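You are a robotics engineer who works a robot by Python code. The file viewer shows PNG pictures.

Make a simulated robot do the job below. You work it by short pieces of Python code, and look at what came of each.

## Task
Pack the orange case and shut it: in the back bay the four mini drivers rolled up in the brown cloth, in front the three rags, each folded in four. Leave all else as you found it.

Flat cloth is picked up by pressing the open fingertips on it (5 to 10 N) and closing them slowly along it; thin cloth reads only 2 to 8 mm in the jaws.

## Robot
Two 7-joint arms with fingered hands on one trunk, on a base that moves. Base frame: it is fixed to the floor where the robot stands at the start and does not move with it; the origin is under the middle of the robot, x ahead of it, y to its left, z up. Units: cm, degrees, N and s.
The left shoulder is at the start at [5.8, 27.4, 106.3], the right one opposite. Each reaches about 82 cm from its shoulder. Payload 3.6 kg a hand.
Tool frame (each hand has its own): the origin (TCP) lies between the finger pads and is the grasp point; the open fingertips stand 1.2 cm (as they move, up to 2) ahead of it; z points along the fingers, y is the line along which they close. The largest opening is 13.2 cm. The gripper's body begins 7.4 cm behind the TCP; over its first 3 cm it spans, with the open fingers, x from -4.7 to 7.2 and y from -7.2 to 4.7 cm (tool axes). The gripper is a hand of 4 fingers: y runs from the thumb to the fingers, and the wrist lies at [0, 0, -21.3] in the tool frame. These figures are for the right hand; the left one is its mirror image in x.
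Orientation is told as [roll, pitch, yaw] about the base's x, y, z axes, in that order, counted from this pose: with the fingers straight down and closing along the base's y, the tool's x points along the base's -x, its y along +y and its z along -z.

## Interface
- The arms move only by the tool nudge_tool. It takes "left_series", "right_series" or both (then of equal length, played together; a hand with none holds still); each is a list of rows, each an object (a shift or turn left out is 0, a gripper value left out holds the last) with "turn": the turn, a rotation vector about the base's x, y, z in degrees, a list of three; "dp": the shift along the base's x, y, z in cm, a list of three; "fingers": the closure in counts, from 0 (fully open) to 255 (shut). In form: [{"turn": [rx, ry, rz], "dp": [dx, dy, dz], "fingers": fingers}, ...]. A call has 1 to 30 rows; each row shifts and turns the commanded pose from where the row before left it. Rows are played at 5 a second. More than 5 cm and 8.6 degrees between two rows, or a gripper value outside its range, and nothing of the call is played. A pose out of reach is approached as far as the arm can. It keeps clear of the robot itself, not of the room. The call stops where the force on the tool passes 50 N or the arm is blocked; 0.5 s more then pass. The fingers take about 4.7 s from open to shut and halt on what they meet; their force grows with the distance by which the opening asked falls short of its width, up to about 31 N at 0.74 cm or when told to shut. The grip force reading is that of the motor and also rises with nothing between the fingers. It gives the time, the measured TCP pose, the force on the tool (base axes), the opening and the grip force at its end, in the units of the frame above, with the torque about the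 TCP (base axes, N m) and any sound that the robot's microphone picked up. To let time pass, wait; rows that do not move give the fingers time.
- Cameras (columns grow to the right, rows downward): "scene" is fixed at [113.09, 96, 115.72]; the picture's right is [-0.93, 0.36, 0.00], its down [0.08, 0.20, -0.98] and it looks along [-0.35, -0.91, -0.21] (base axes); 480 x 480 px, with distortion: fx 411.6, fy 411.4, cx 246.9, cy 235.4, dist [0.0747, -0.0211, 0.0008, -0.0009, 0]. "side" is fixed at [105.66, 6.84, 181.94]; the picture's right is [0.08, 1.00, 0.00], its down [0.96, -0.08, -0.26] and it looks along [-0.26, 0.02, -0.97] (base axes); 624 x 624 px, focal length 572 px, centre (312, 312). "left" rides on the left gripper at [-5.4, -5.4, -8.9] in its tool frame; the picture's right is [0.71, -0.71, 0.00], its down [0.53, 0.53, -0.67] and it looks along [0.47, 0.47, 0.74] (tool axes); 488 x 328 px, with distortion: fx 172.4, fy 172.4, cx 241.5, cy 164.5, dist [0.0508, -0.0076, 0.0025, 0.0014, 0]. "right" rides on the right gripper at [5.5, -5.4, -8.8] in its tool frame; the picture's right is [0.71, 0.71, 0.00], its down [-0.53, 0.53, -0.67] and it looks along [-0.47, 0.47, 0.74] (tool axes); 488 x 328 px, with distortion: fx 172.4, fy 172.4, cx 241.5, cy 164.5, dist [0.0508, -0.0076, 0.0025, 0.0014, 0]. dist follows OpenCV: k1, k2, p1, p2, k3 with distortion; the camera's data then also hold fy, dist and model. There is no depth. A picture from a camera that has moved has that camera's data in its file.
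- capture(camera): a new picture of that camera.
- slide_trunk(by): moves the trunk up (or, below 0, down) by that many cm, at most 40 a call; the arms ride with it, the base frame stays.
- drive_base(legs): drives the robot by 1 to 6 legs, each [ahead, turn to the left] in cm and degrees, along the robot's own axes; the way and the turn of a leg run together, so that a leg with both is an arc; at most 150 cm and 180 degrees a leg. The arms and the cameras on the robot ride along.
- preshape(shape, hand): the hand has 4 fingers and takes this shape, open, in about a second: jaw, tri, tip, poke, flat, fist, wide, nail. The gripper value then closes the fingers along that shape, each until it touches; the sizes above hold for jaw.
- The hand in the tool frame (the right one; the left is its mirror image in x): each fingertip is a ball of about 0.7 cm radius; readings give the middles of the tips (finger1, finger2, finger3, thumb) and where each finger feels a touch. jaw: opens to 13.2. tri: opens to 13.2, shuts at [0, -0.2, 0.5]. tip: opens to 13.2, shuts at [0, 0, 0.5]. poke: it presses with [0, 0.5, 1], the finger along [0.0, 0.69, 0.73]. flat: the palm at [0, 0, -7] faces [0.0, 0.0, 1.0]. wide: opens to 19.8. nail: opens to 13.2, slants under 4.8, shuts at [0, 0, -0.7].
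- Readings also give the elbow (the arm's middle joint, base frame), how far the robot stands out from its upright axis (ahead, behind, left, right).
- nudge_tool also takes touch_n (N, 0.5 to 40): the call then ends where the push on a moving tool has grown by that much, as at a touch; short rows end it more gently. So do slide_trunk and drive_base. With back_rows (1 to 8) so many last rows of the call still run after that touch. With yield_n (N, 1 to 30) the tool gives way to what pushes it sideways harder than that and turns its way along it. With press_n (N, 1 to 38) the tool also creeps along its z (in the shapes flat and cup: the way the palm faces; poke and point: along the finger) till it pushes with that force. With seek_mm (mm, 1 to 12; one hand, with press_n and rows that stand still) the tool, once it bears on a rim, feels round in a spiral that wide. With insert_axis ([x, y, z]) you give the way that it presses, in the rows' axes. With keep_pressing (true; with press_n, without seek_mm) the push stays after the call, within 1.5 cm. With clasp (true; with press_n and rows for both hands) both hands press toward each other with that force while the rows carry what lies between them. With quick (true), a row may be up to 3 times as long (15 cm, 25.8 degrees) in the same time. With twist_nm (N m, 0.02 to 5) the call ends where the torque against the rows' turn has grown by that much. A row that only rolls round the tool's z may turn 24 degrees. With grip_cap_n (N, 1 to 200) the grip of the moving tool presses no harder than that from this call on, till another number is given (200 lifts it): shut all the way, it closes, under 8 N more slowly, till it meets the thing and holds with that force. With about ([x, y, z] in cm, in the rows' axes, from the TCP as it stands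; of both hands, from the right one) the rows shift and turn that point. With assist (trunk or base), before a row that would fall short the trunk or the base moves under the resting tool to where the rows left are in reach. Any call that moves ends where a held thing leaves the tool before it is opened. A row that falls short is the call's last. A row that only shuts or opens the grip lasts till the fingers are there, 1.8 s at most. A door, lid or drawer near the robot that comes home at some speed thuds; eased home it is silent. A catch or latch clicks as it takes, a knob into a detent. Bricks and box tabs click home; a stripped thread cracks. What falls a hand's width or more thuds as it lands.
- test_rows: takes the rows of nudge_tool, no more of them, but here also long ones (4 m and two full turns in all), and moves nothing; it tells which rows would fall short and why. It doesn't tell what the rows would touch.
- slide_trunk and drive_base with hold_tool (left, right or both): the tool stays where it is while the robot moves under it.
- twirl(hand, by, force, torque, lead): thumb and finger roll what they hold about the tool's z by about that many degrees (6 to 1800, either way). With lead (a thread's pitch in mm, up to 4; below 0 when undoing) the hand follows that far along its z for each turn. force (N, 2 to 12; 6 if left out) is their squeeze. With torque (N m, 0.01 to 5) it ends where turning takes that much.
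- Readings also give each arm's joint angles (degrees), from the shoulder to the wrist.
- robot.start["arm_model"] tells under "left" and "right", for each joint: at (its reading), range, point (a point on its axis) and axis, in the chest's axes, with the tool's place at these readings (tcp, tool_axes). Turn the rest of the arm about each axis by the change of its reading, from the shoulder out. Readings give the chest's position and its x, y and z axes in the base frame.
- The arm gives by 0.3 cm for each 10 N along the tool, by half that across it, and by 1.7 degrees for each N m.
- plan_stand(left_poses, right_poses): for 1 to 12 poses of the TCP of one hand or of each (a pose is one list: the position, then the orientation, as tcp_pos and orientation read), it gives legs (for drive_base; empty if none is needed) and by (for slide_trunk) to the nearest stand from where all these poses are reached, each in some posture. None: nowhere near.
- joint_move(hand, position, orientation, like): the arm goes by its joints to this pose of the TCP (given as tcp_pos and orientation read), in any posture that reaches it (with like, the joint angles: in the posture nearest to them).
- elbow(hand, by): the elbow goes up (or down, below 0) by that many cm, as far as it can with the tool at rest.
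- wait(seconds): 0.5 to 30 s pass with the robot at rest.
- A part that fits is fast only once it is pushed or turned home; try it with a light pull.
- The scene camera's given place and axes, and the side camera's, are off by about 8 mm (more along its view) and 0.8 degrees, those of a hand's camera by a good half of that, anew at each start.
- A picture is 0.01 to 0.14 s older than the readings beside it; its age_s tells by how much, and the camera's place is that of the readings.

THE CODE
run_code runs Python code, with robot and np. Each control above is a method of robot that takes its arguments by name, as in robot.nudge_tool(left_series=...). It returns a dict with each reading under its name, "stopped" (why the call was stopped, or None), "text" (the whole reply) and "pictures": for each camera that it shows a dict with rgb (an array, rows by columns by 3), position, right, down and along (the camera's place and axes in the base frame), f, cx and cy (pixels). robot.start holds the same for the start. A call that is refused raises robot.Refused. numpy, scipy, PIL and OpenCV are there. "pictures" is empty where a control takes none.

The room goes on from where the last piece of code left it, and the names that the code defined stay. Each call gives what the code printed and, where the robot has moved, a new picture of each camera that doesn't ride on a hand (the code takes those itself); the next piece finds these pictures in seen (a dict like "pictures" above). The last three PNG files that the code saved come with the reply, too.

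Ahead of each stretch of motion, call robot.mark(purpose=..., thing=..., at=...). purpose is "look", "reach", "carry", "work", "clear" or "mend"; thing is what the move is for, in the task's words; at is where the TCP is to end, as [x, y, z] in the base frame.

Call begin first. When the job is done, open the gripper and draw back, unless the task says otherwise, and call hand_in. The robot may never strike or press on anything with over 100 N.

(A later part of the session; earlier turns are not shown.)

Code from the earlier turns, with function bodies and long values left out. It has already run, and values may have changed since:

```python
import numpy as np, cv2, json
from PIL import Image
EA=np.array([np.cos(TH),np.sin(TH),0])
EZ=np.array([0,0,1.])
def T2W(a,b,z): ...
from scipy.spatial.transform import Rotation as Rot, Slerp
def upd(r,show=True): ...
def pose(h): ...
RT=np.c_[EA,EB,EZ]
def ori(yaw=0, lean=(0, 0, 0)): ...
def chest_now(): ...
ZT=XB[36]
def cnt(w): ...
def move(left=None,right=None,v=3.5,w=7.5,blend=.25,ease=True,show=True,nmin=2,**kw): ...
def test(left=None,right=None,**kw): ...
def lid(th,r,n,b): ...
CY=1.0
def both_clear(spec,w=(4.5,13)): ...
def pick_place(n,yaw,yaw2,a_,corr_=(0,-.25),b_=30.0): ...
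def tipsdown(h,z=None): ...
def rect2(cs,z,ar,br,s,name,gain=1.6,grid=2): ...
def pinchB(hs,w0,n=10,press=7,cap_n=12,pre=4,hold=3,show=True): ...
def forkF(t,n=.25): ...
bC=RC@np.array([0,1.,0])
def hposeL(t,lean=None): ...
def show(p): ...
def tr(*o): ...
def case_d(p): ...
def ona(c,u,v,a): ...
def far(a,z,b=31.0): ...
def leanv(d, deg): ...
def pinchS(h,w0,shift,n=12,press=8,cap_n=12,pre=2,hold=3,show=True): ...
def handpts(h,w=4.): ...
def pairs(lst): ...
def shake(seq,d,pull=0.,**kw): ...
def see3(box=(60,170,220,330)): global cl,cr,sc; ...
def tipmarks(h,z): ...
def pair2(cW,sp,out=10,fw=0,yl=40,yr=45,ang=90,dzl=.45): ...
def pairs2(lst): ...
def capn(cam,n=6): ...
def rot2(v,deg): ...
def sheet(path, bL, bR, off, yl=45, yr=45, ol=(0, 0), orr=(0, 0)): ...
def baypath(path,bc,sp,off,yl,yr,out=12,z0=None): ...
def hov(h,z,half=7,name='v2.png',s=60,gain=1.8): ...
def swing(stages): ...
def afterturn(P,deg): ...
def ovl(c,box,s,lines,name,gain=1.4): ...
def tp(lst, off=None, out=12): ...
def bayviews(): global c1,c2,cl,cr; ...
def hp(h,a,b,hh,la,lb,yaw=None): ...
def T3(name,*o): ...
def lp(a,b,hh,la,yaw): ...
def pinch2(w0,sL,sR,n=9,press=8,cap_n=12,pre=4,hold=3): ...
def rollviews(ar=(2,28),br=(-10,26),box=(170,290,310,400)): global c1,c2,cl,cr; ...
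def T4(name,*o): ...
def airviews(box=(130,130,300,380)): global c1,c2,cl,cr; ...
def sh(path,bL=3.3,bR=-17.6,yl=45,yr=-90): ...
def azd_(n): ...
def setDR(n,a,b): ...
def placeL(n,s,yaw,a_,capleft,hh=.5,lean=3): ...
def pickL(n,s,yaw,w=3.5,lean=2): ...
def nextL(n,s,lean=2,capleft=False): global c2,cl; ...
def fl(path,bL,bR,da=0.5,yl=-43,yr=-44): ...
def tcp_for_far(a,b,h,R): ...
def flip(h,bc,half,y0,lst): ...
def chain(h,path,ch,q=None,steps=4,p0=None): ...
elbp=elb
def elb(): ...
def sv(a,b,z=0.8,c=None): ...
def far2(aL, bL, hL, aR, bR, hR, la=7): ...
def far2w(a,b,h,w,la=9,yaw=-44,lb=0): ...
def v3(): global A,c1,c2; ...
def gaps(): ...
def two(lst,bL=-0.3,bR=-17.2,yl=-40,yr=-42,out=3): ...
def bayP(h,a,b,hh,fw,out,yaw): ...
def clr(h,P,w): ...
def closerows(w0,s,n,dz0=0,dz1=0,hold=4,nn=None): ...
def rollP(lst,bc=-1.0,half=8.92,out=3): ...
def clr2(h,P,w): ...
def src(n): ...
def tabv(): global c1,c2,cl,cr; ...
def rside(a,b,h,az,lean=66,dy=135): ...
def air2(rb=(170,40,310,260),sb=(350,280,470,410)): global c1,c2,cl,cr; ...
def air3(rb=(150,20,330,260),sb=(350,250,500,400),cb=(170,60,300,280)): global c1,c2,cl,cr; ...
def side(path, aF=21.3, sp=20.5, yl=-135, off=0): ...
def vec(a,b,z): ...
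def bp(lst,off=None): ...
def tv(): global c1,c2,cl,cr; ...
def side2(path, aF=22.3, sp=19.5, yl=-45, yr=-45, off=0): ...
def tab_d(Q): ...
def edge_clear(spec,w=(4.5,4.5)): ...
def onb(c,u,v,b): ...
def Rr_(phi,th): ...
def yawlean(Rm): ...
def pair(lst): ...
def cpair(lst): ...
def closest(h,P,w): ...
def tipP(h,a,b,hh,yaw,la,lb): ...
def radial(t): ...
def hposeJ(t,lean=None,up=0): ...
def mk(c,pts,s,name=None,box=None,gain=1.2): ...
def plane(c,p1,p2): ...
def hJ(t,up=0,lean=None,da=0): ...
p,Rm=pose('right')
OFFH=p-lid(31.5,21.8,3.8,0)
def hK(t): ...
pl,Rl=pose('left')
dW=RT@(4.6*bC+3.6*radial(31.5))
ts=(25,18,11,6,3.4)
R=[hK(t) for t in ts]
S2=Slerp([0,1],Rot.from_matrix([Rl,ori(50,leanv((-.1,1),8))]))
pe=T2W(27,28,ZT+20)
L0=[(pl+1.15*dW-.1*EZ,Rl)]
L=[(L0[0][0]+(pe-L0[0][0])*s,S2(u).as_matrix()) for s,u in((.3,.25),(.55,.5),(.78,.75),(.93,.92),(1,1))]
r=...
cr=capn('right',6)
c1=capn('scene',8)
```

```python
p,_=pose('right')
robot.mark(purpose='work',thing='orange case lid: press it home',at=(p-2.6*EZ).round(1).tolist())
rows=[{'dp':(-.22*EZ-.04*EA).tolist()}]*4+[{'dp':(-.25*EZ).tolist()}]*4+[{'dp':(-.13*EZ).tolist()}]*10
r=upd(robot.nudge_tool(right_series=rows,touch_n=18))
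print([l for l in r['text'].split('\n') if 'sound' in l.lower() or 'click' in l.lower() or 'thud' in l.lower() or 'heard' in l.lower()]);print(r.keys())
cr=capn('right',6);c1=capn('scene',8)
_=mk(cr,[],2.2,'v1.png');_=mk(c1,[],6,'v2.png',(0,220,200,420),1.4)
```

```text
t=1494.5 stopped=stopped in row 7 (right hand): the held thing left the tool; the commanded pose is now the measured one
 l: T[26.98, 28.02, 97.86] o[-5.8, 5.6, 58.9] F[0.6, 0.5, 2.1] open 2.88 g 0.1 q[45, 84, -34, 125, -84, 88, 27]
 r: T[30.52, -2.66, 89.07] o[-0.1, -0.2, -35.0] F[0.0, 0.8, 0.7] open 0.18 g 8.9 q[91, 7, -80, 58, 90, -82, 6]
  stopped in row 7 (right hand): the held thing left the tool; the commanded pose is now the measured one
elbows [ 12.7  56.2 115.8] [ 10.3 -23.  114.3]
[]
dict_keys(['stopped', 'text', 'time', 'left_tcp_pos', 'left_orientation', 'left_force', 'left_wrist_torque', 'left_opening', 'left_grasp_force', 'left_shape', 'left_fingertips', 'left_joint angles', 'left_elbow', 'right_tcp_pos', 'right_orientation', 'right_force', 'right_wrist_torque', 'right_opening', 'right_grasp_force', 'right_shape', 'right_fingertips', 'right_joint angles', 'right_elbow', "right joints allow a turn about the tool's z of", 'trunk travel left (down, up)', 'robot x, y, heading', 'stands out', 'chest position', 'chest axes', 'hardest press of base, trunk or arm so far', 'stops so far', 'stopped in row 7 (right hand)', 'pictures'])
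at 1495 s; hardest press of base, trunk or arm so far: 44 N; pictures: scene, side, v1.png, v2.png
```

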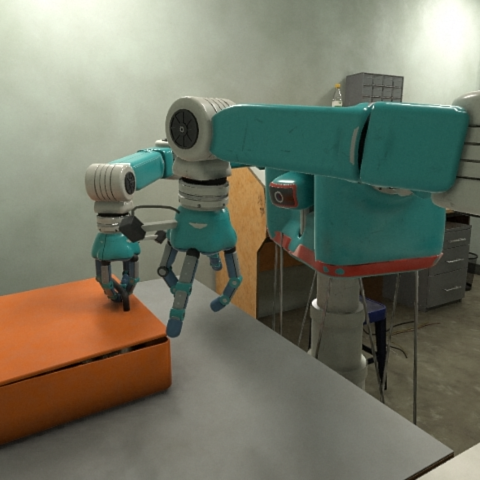

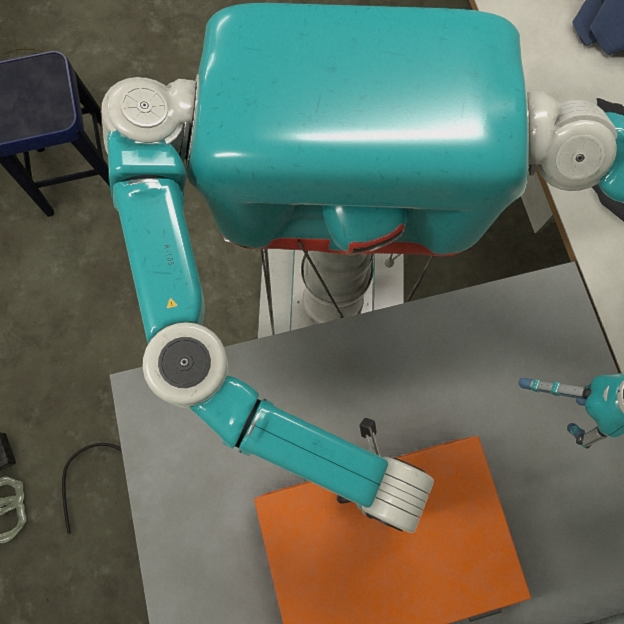

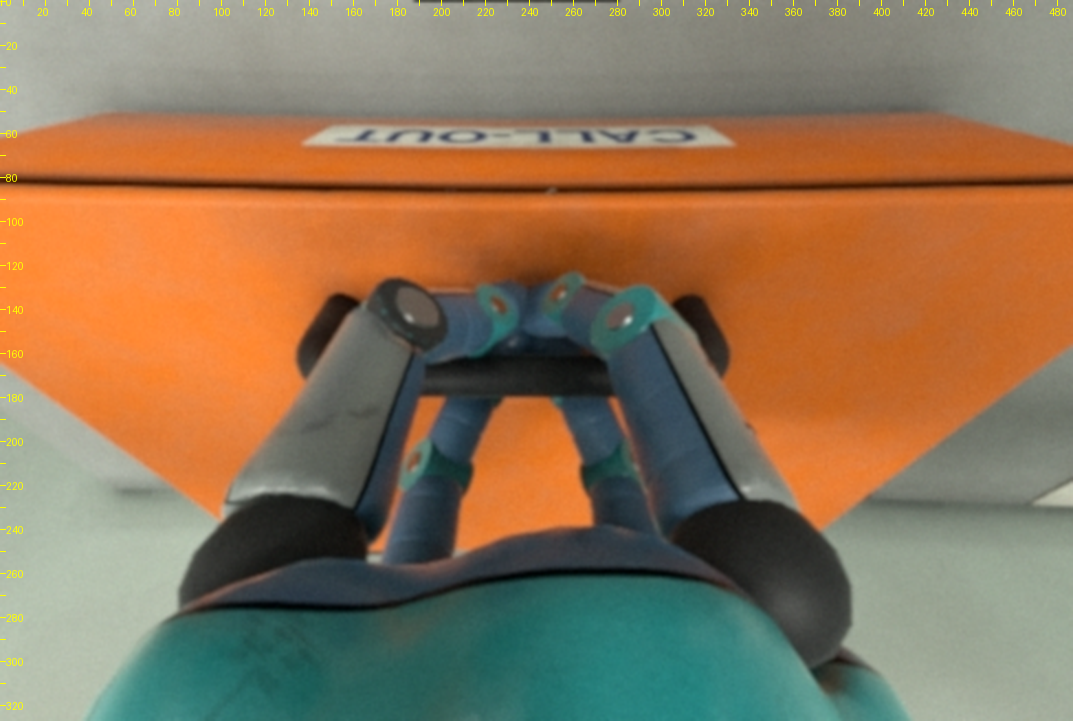

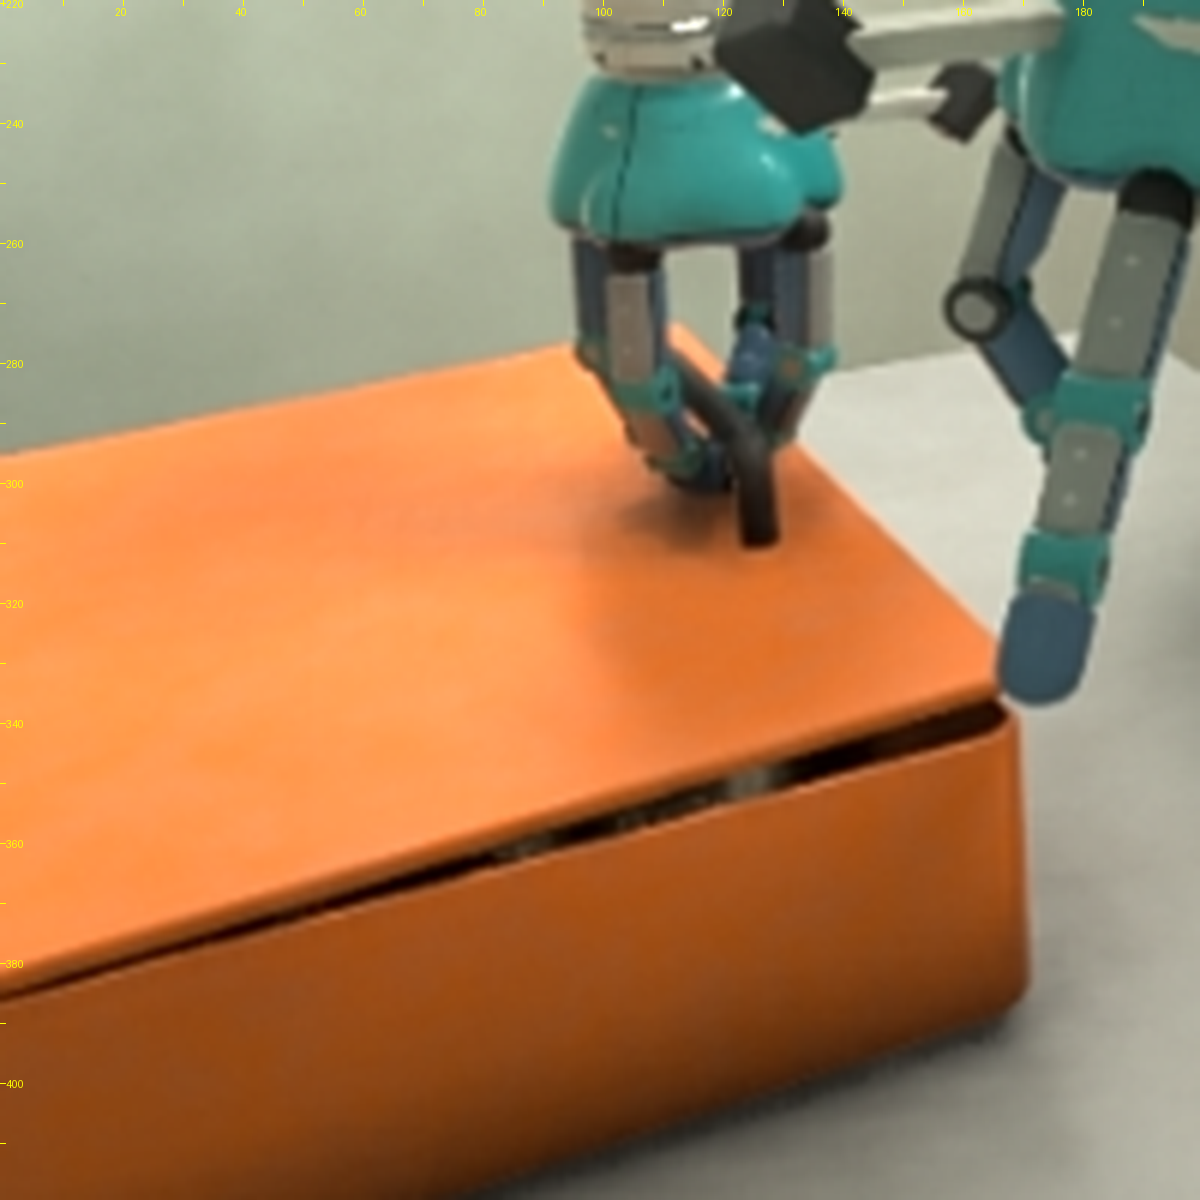

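```python
rows=[{'dp':(-.15*EZ).tolist()}]*12
r=upd(robot.nudge_tool(right_series=rows,touch_n=20))
print([ (k,r[k]) for k in r if k not in('text','pictures') and any(w in (k+str(r[k])).lower() for w in('sound','click','thud','heard'))])
cr=capn('right',6);c1=capn('scene',8)
_=mk(cr,[],2.2,'v1.png');_=mk(c1,[],6,'v2.png',(0,220,200,420),1.4)
```

```text
t=1497.2 stopped=None
 l: T[26.86, 28.02, 97.92] o[-5.9, 5.5, 58.9] F[0.6, 0.5, 2.1] open 2.88 g 0.0 q[45, 84, -34, 125, -84, 88, 27]
 r: T[30.45, -2.71, 88.03] o[-0.1, -0.3, -34.9] F[-2.1, -1.5, 14.9] open 0.39 g 14.1 q[90, 7, -80, 57, 89, -82, 5]
  heard: click
elbows [ 12.7  56.2 115.8] [ 10.2 -22.9 113.7]
[('heard', 'click')]
at 1497 s; hardest press of base, trunk or arm so far: 44 N; pictures: scene, side, v1.png, v2.png
```

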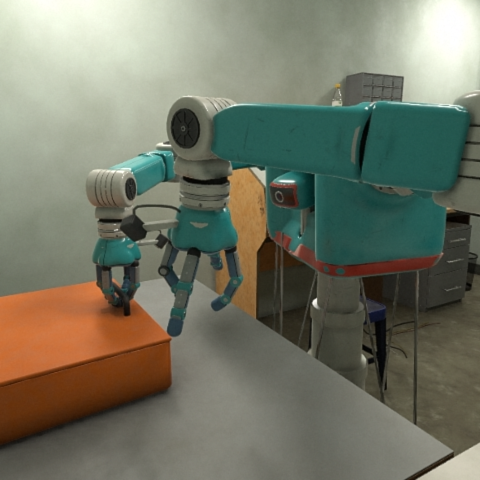

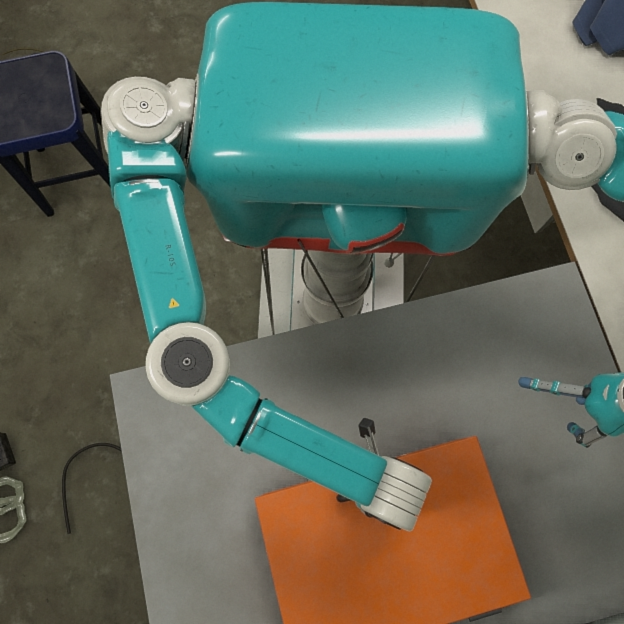

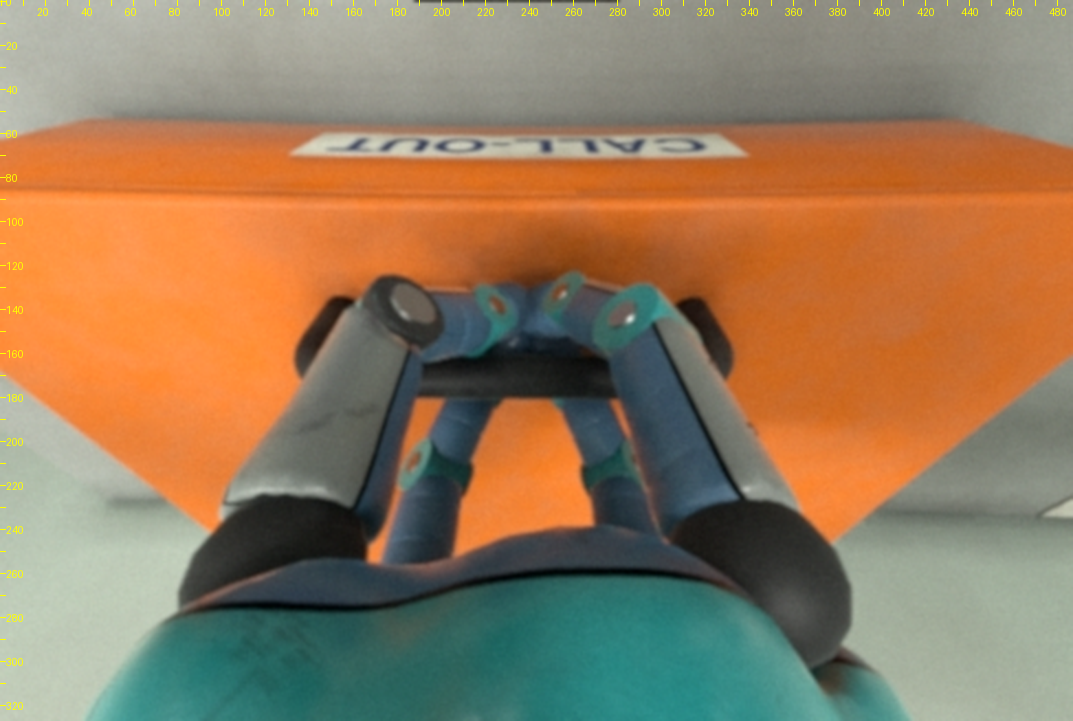

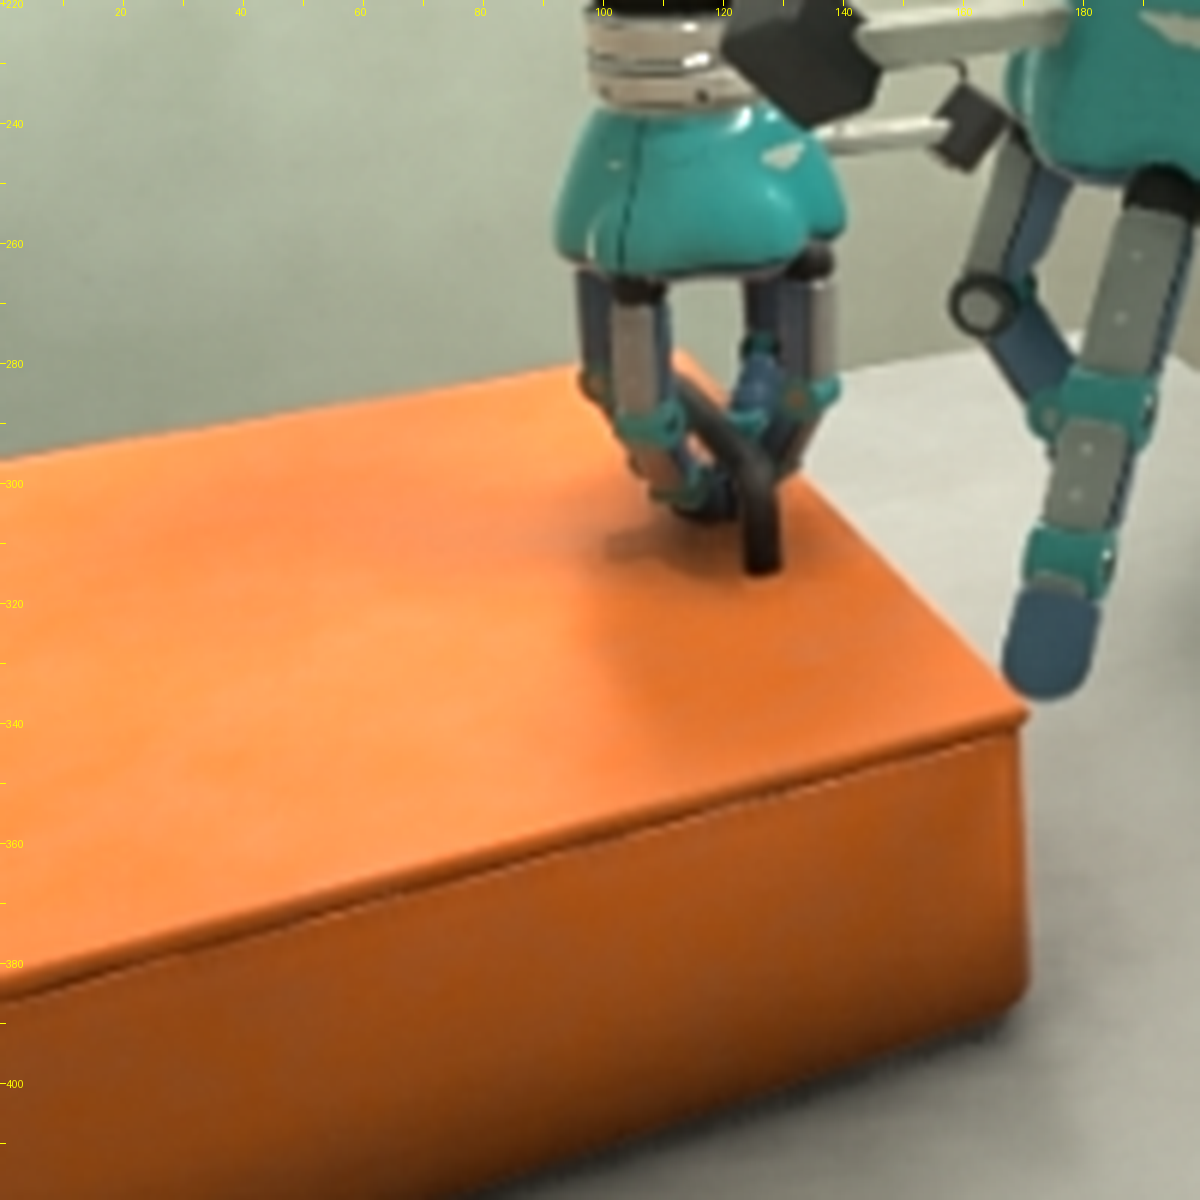

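```python
robot.mark(purpose='work',thing='orange case lid: light pull to check the catch',at=(pose('right')[0]+1.1*EZ).round(1).tolist())
r=upd(robot.nudge_tool(right_series=[{'dp':(.35*EZ).tolist()}]*4))
r=upd(robot.nudge_tool(right_series=[{'dp':(.08*EZ).tolist()}]*10,touch_n=2.8));print(r.get('heard'))
cr=capn('right',6);c1=capn('scene',8)
_=mk(cr,[],2.2,'v1.png');_=mk(c1,[],6,'v2.png',(0,220,200,420),1.4)
```

```text
t=1498.2 stopped=stopped in row 4 (right hand): the held thing left the tool; the commanded pose is now the measured one
 l: T[26.99, 27.99, 97.89] o[-5.8, 5.6, 58.9] F[0.6, 0.6, 2.2] open 2.88 g 0.1 q[45, 84, -34, 125, -83, 89, 27]
 r: T[30.49, -2.63, 88.47] o[-0.1, -0.2, -35.0] F[-0.6, 0.5, -0.6] open 0.32 g 14.3 q[90, 7, -80, 57, 89, -82, 5]
  right_touch: [None, None, None, [-0.5, -1.23, -1.21]]
  stopped in row 4 (right hand): the held thing left the tool; the commanded pose is now the measured one
elbows [ 12.7  56.2 115.8] [ 10.3 -23.  113.9]
t=1500.6 stopped=stopped in row 9 (right hand): the force on the tool changed by as much as was asked; the commanded pose now lies on the row's line, as far along as the tool got
 l: T[27.01, 27.98, 97.86] o[-5.8, 5.6, 58.9] F[0.6, 0.6, 2.2] open 2.88 g 0.0 q[45, 84, -34, 125, -84, 89, 27]
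 r: T[30.52, -2.68, 88.84] o[0.0, -0.2, -35.0] F[-0.6, -0.4, -0.1] open 0.3 g 9.6 q[90, 7, -79, 58, 89, -83, 6]
  stopped in row 9 (right hand): the force on the tool changed by as much as was asked; the commanded pose now lies on the row's line, as far along as the tool got
elbows [ 12.7  56.2 115.8] [ 10.3 -23.1 114.1]
None
at 1501 s; hardest press of base, trunk or arm so far: 44 N; pictures: scene, side, v1.png, v2.png
```

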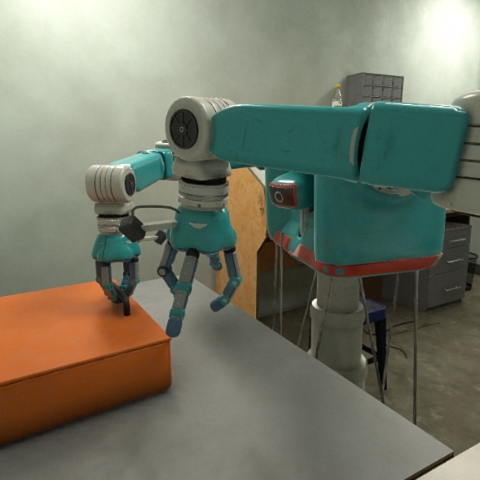

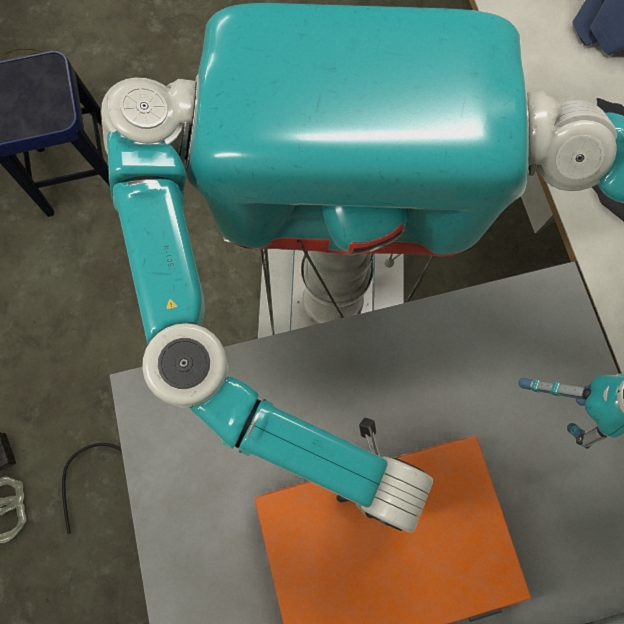

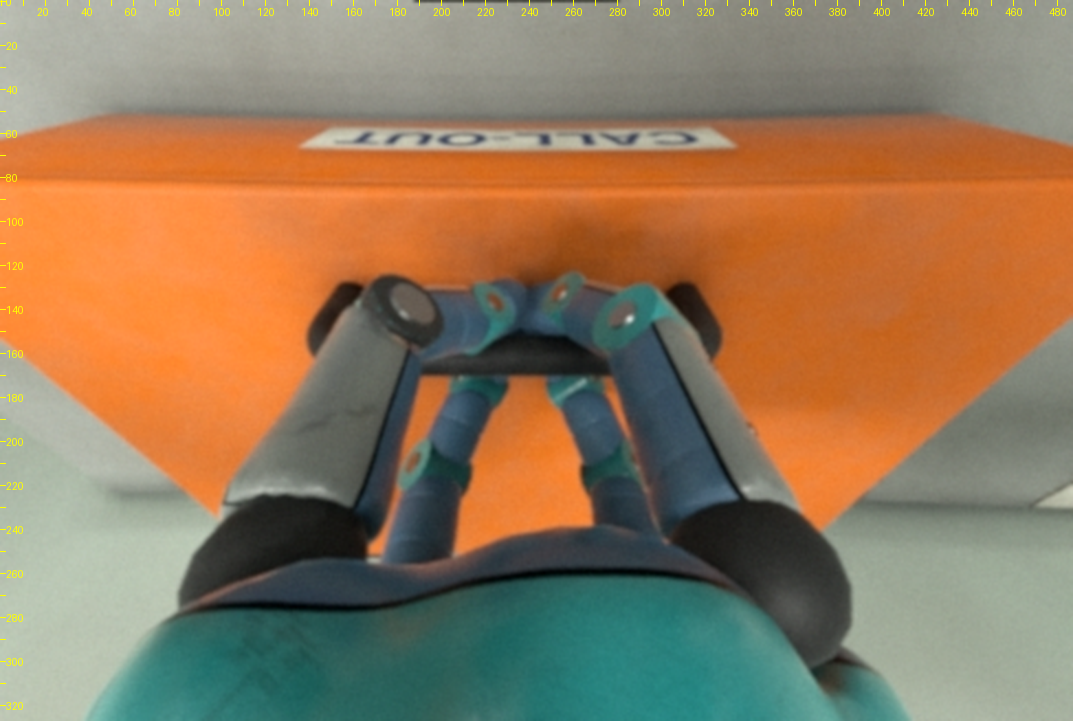

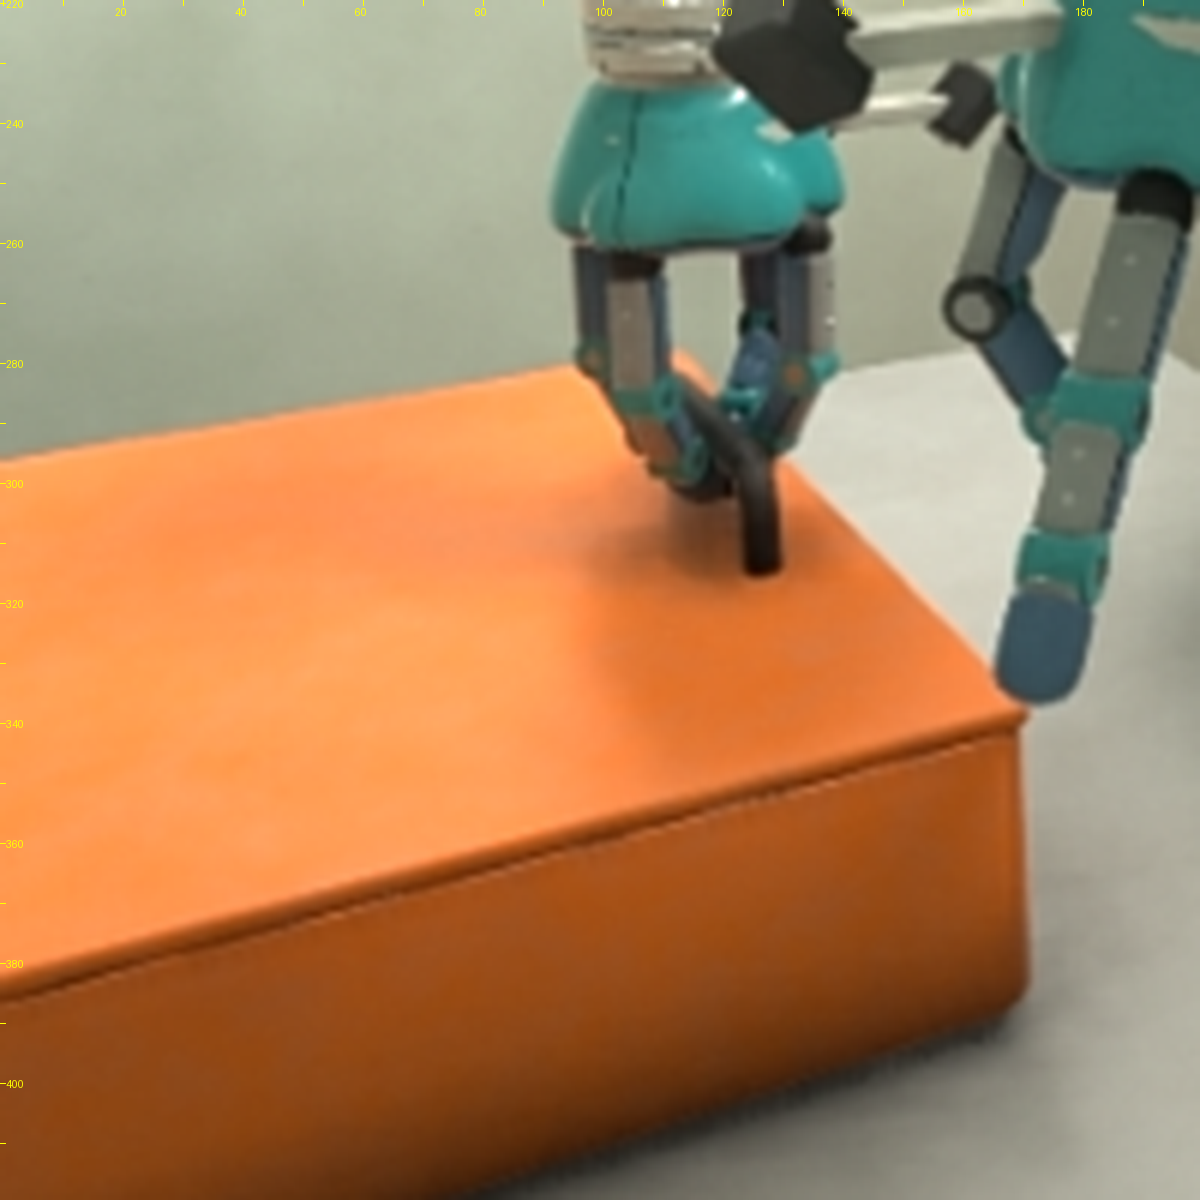

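```python
LIDTH=0
p,Rm=pose('right')
R=[(p+4.5*EZ,Rm),(T2W(26,-9,ZT+22),ori(-40,leanv((0,-1),3)),13.2),(T2W(17,-18,ZT+24),ori(-35,leanv((0,-1),5)))]
L=[(None,None,13.2),(T2W(25,28.5,ZT+21.5),None),(T2W(22,29,ZT+22),None)]
both_clear({'left':L,'right':R},(13.2,6));r=test(L,R)
robot.mark(purpose='clear',thing='orange case',at=R[-1][0].round(1).tolist())
r0=upd(robot.nudge_tool(right_series=[{'fingers':cnt(5.2)},{'dp':(.15*EZ).tolist()},{'dp':(.15*EZ).tolist()}]))
if 'every row' in r['text'] and r0['right_opening']>4: r=move(L,R,v=2.4)
c1=capn('scene',8);c2=capn('side',8)
_=mk(c1,[],5,'v1.png',(0,230,240,460),1.4);rect2([c2],86.85,(15,56),(-30,26),16,'v2.png',1.3)
S0=robot.start['pictures'];A=np.hstack([S0['side']['rgb'],c2['rgb']]).astype(np.uint8);B=np.hstack([S0['scene']['rgb'],c1['rgb']]).astype(np.uint8)
M=Image.new('RGB',(1248,624+480));M.paste(Image.fromarray(A),(0,0));M.paste(Image.fromarray(B),(0,624));M.save('v3.png')
```

```text
min hands, caseL, caseR, tableL, tableR [20.2 12.7  1.6 18.1 10.6]
10 rows: every row is in reach
left fingertips at the last pose, as now bent (base frame): [[101.0, 55.0, 99.9], [94.2, 47.7, 99.1], [91.2, 38.7, 101.4], [97.9, 45.5, 99.4]]
right fingertips at the last pose, as now bent (base frame): [[98.2, -0.3, 101.6], [99.0, 0.1, 101.6], [99.2, -0.8, 101.5], [98.4, -1.1, 101.4]]
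t=1502.4 stopped=None
 l: T[27.0, 27.99, 97.86] o[-5.8, 5.6, 58.9] F[0.6, 0.5, 2.2] open 2.88 g 0.0 q[45, 84, -34, 125, -84, 88, 27]
 r: T[30.52, -2.67, 89.2] o[-0.1, -0.2, -35.0] F[0.0, 0.7, -0.3] open 5.27 g 0.1 q[90, 8, -79, 58, 89, -83, 6]
elbows [ 12.7  56.2 115.8] [ 10.3 -23.1 114.3]
t=1505.6 stopped=None
 l: T[21.94, 28.99, 99.85] o[-5.8, 5.6, 58.9] F[0.6, 0.3, 1.9] open 13.04 g 0.0 q[41, 94, -28, 135, -77, 84, 31]
 r: T[16.98, -17.92, 101.81] o[4.0, 2.9, -26.0] F[0.3, 0.8, -0.2] open 13.2 g 0.1 q[88, 51, -66, 112, 101, -90, 9]
elbows [  9.3  58.2 119.4] [  1.5 -44.1 120.5]
at 1506 s; hardest press of base, trunk or arm so far: 44 N; pictures: scene, side, v1.png, v2.png, v3.png
```

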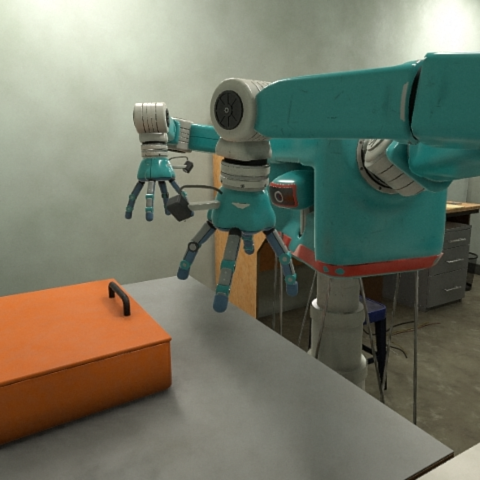

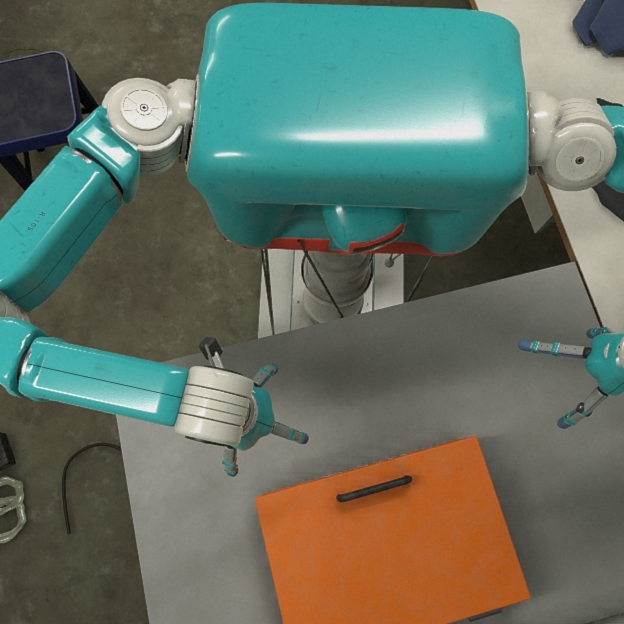

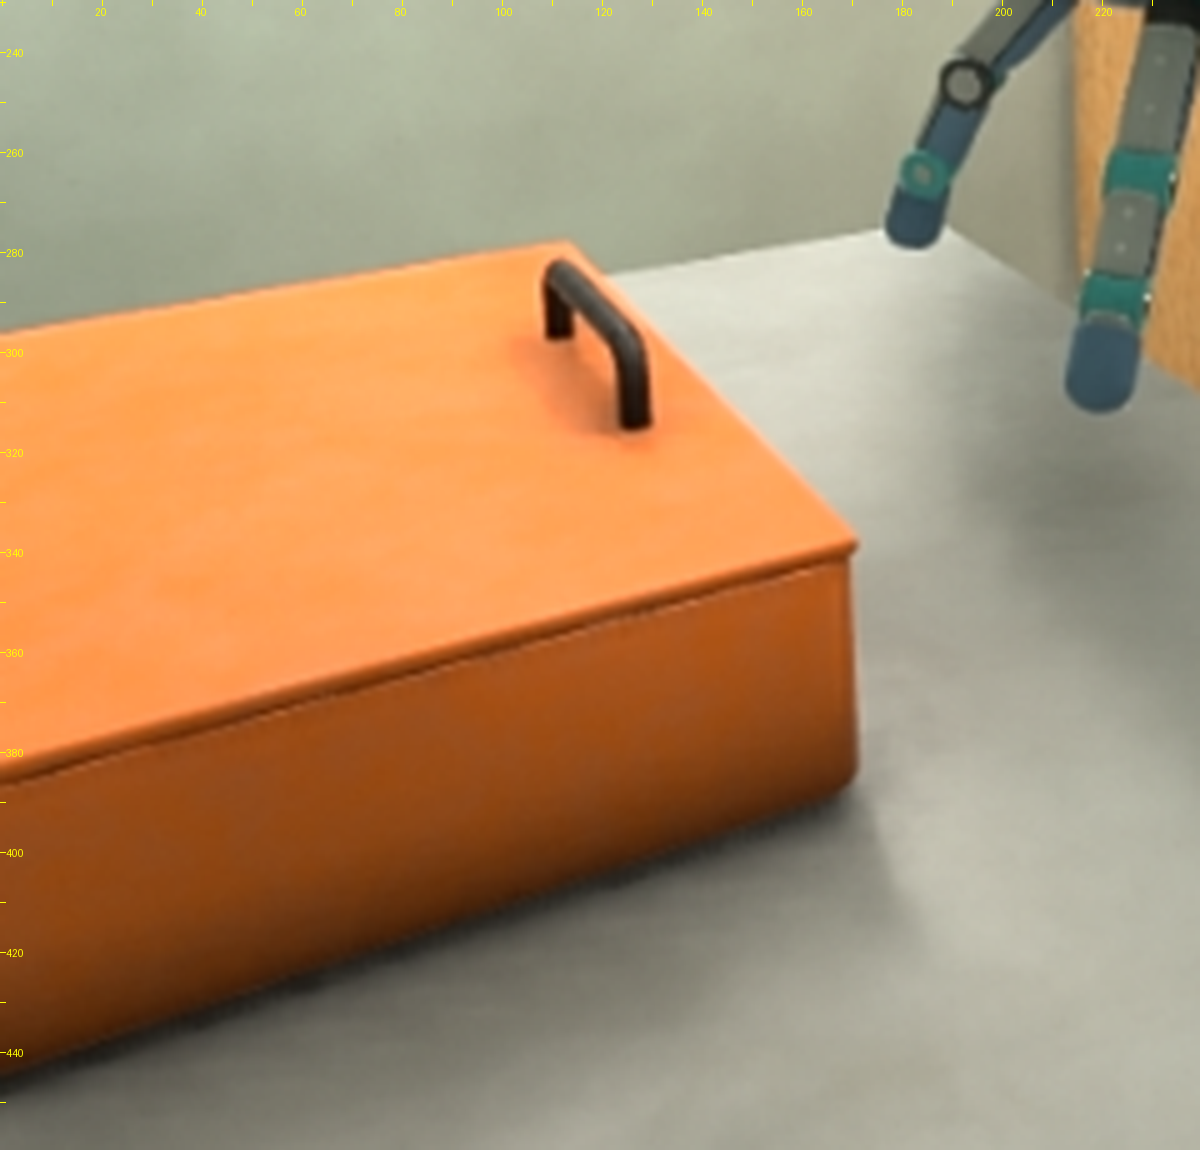

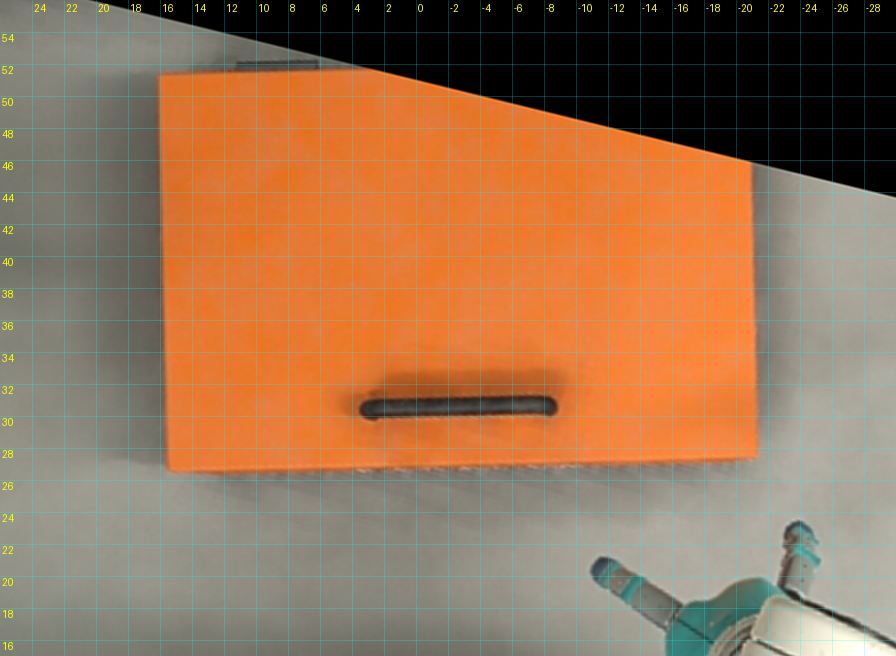

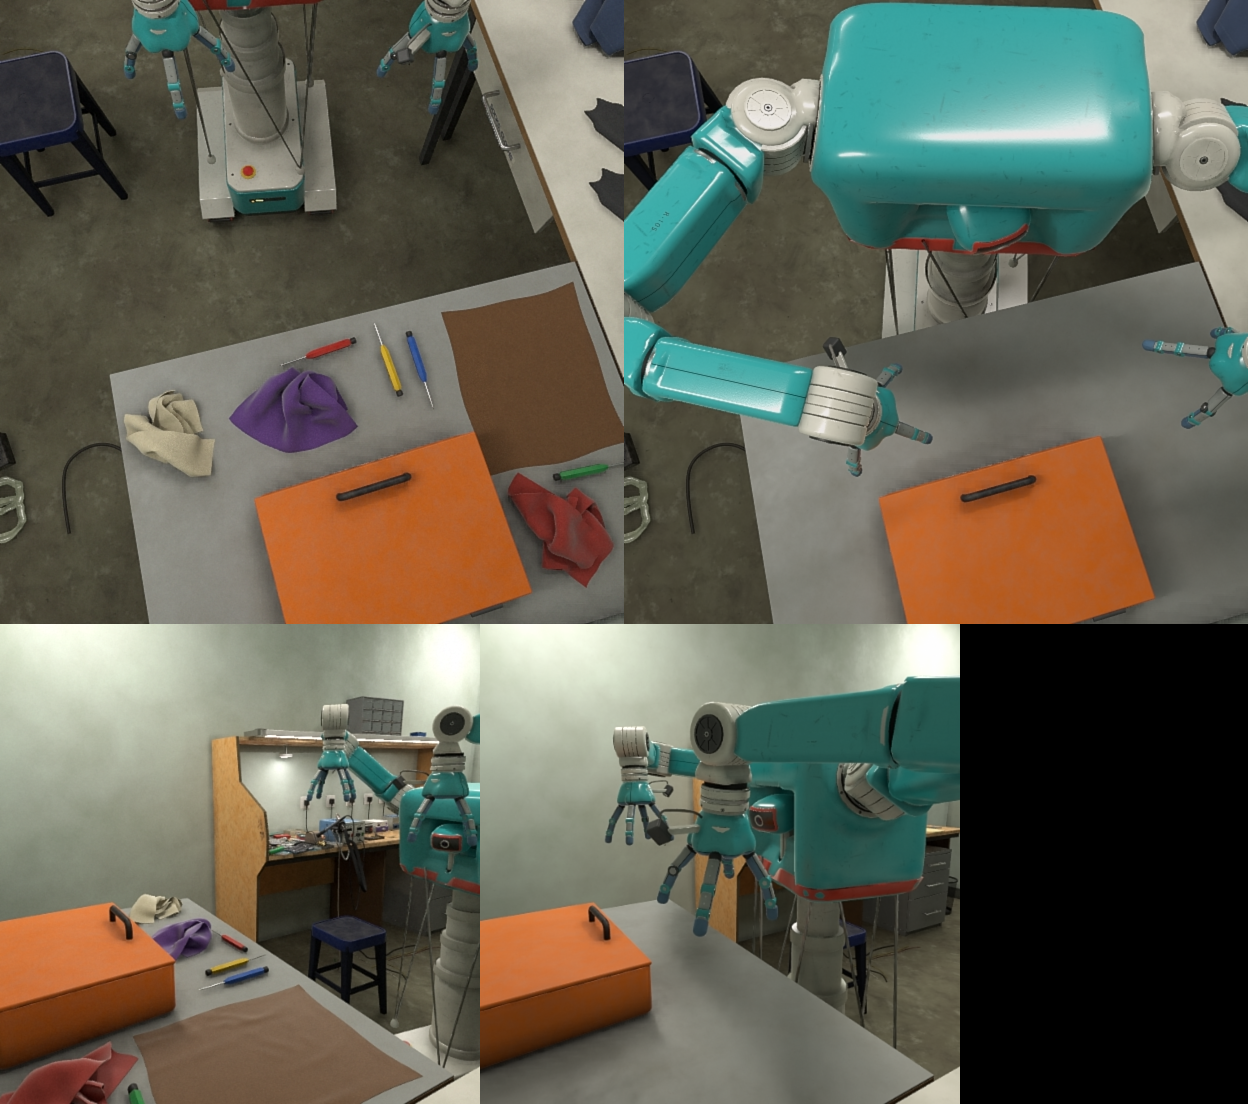

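Request:
hand_in()

```text
Handed in.
```

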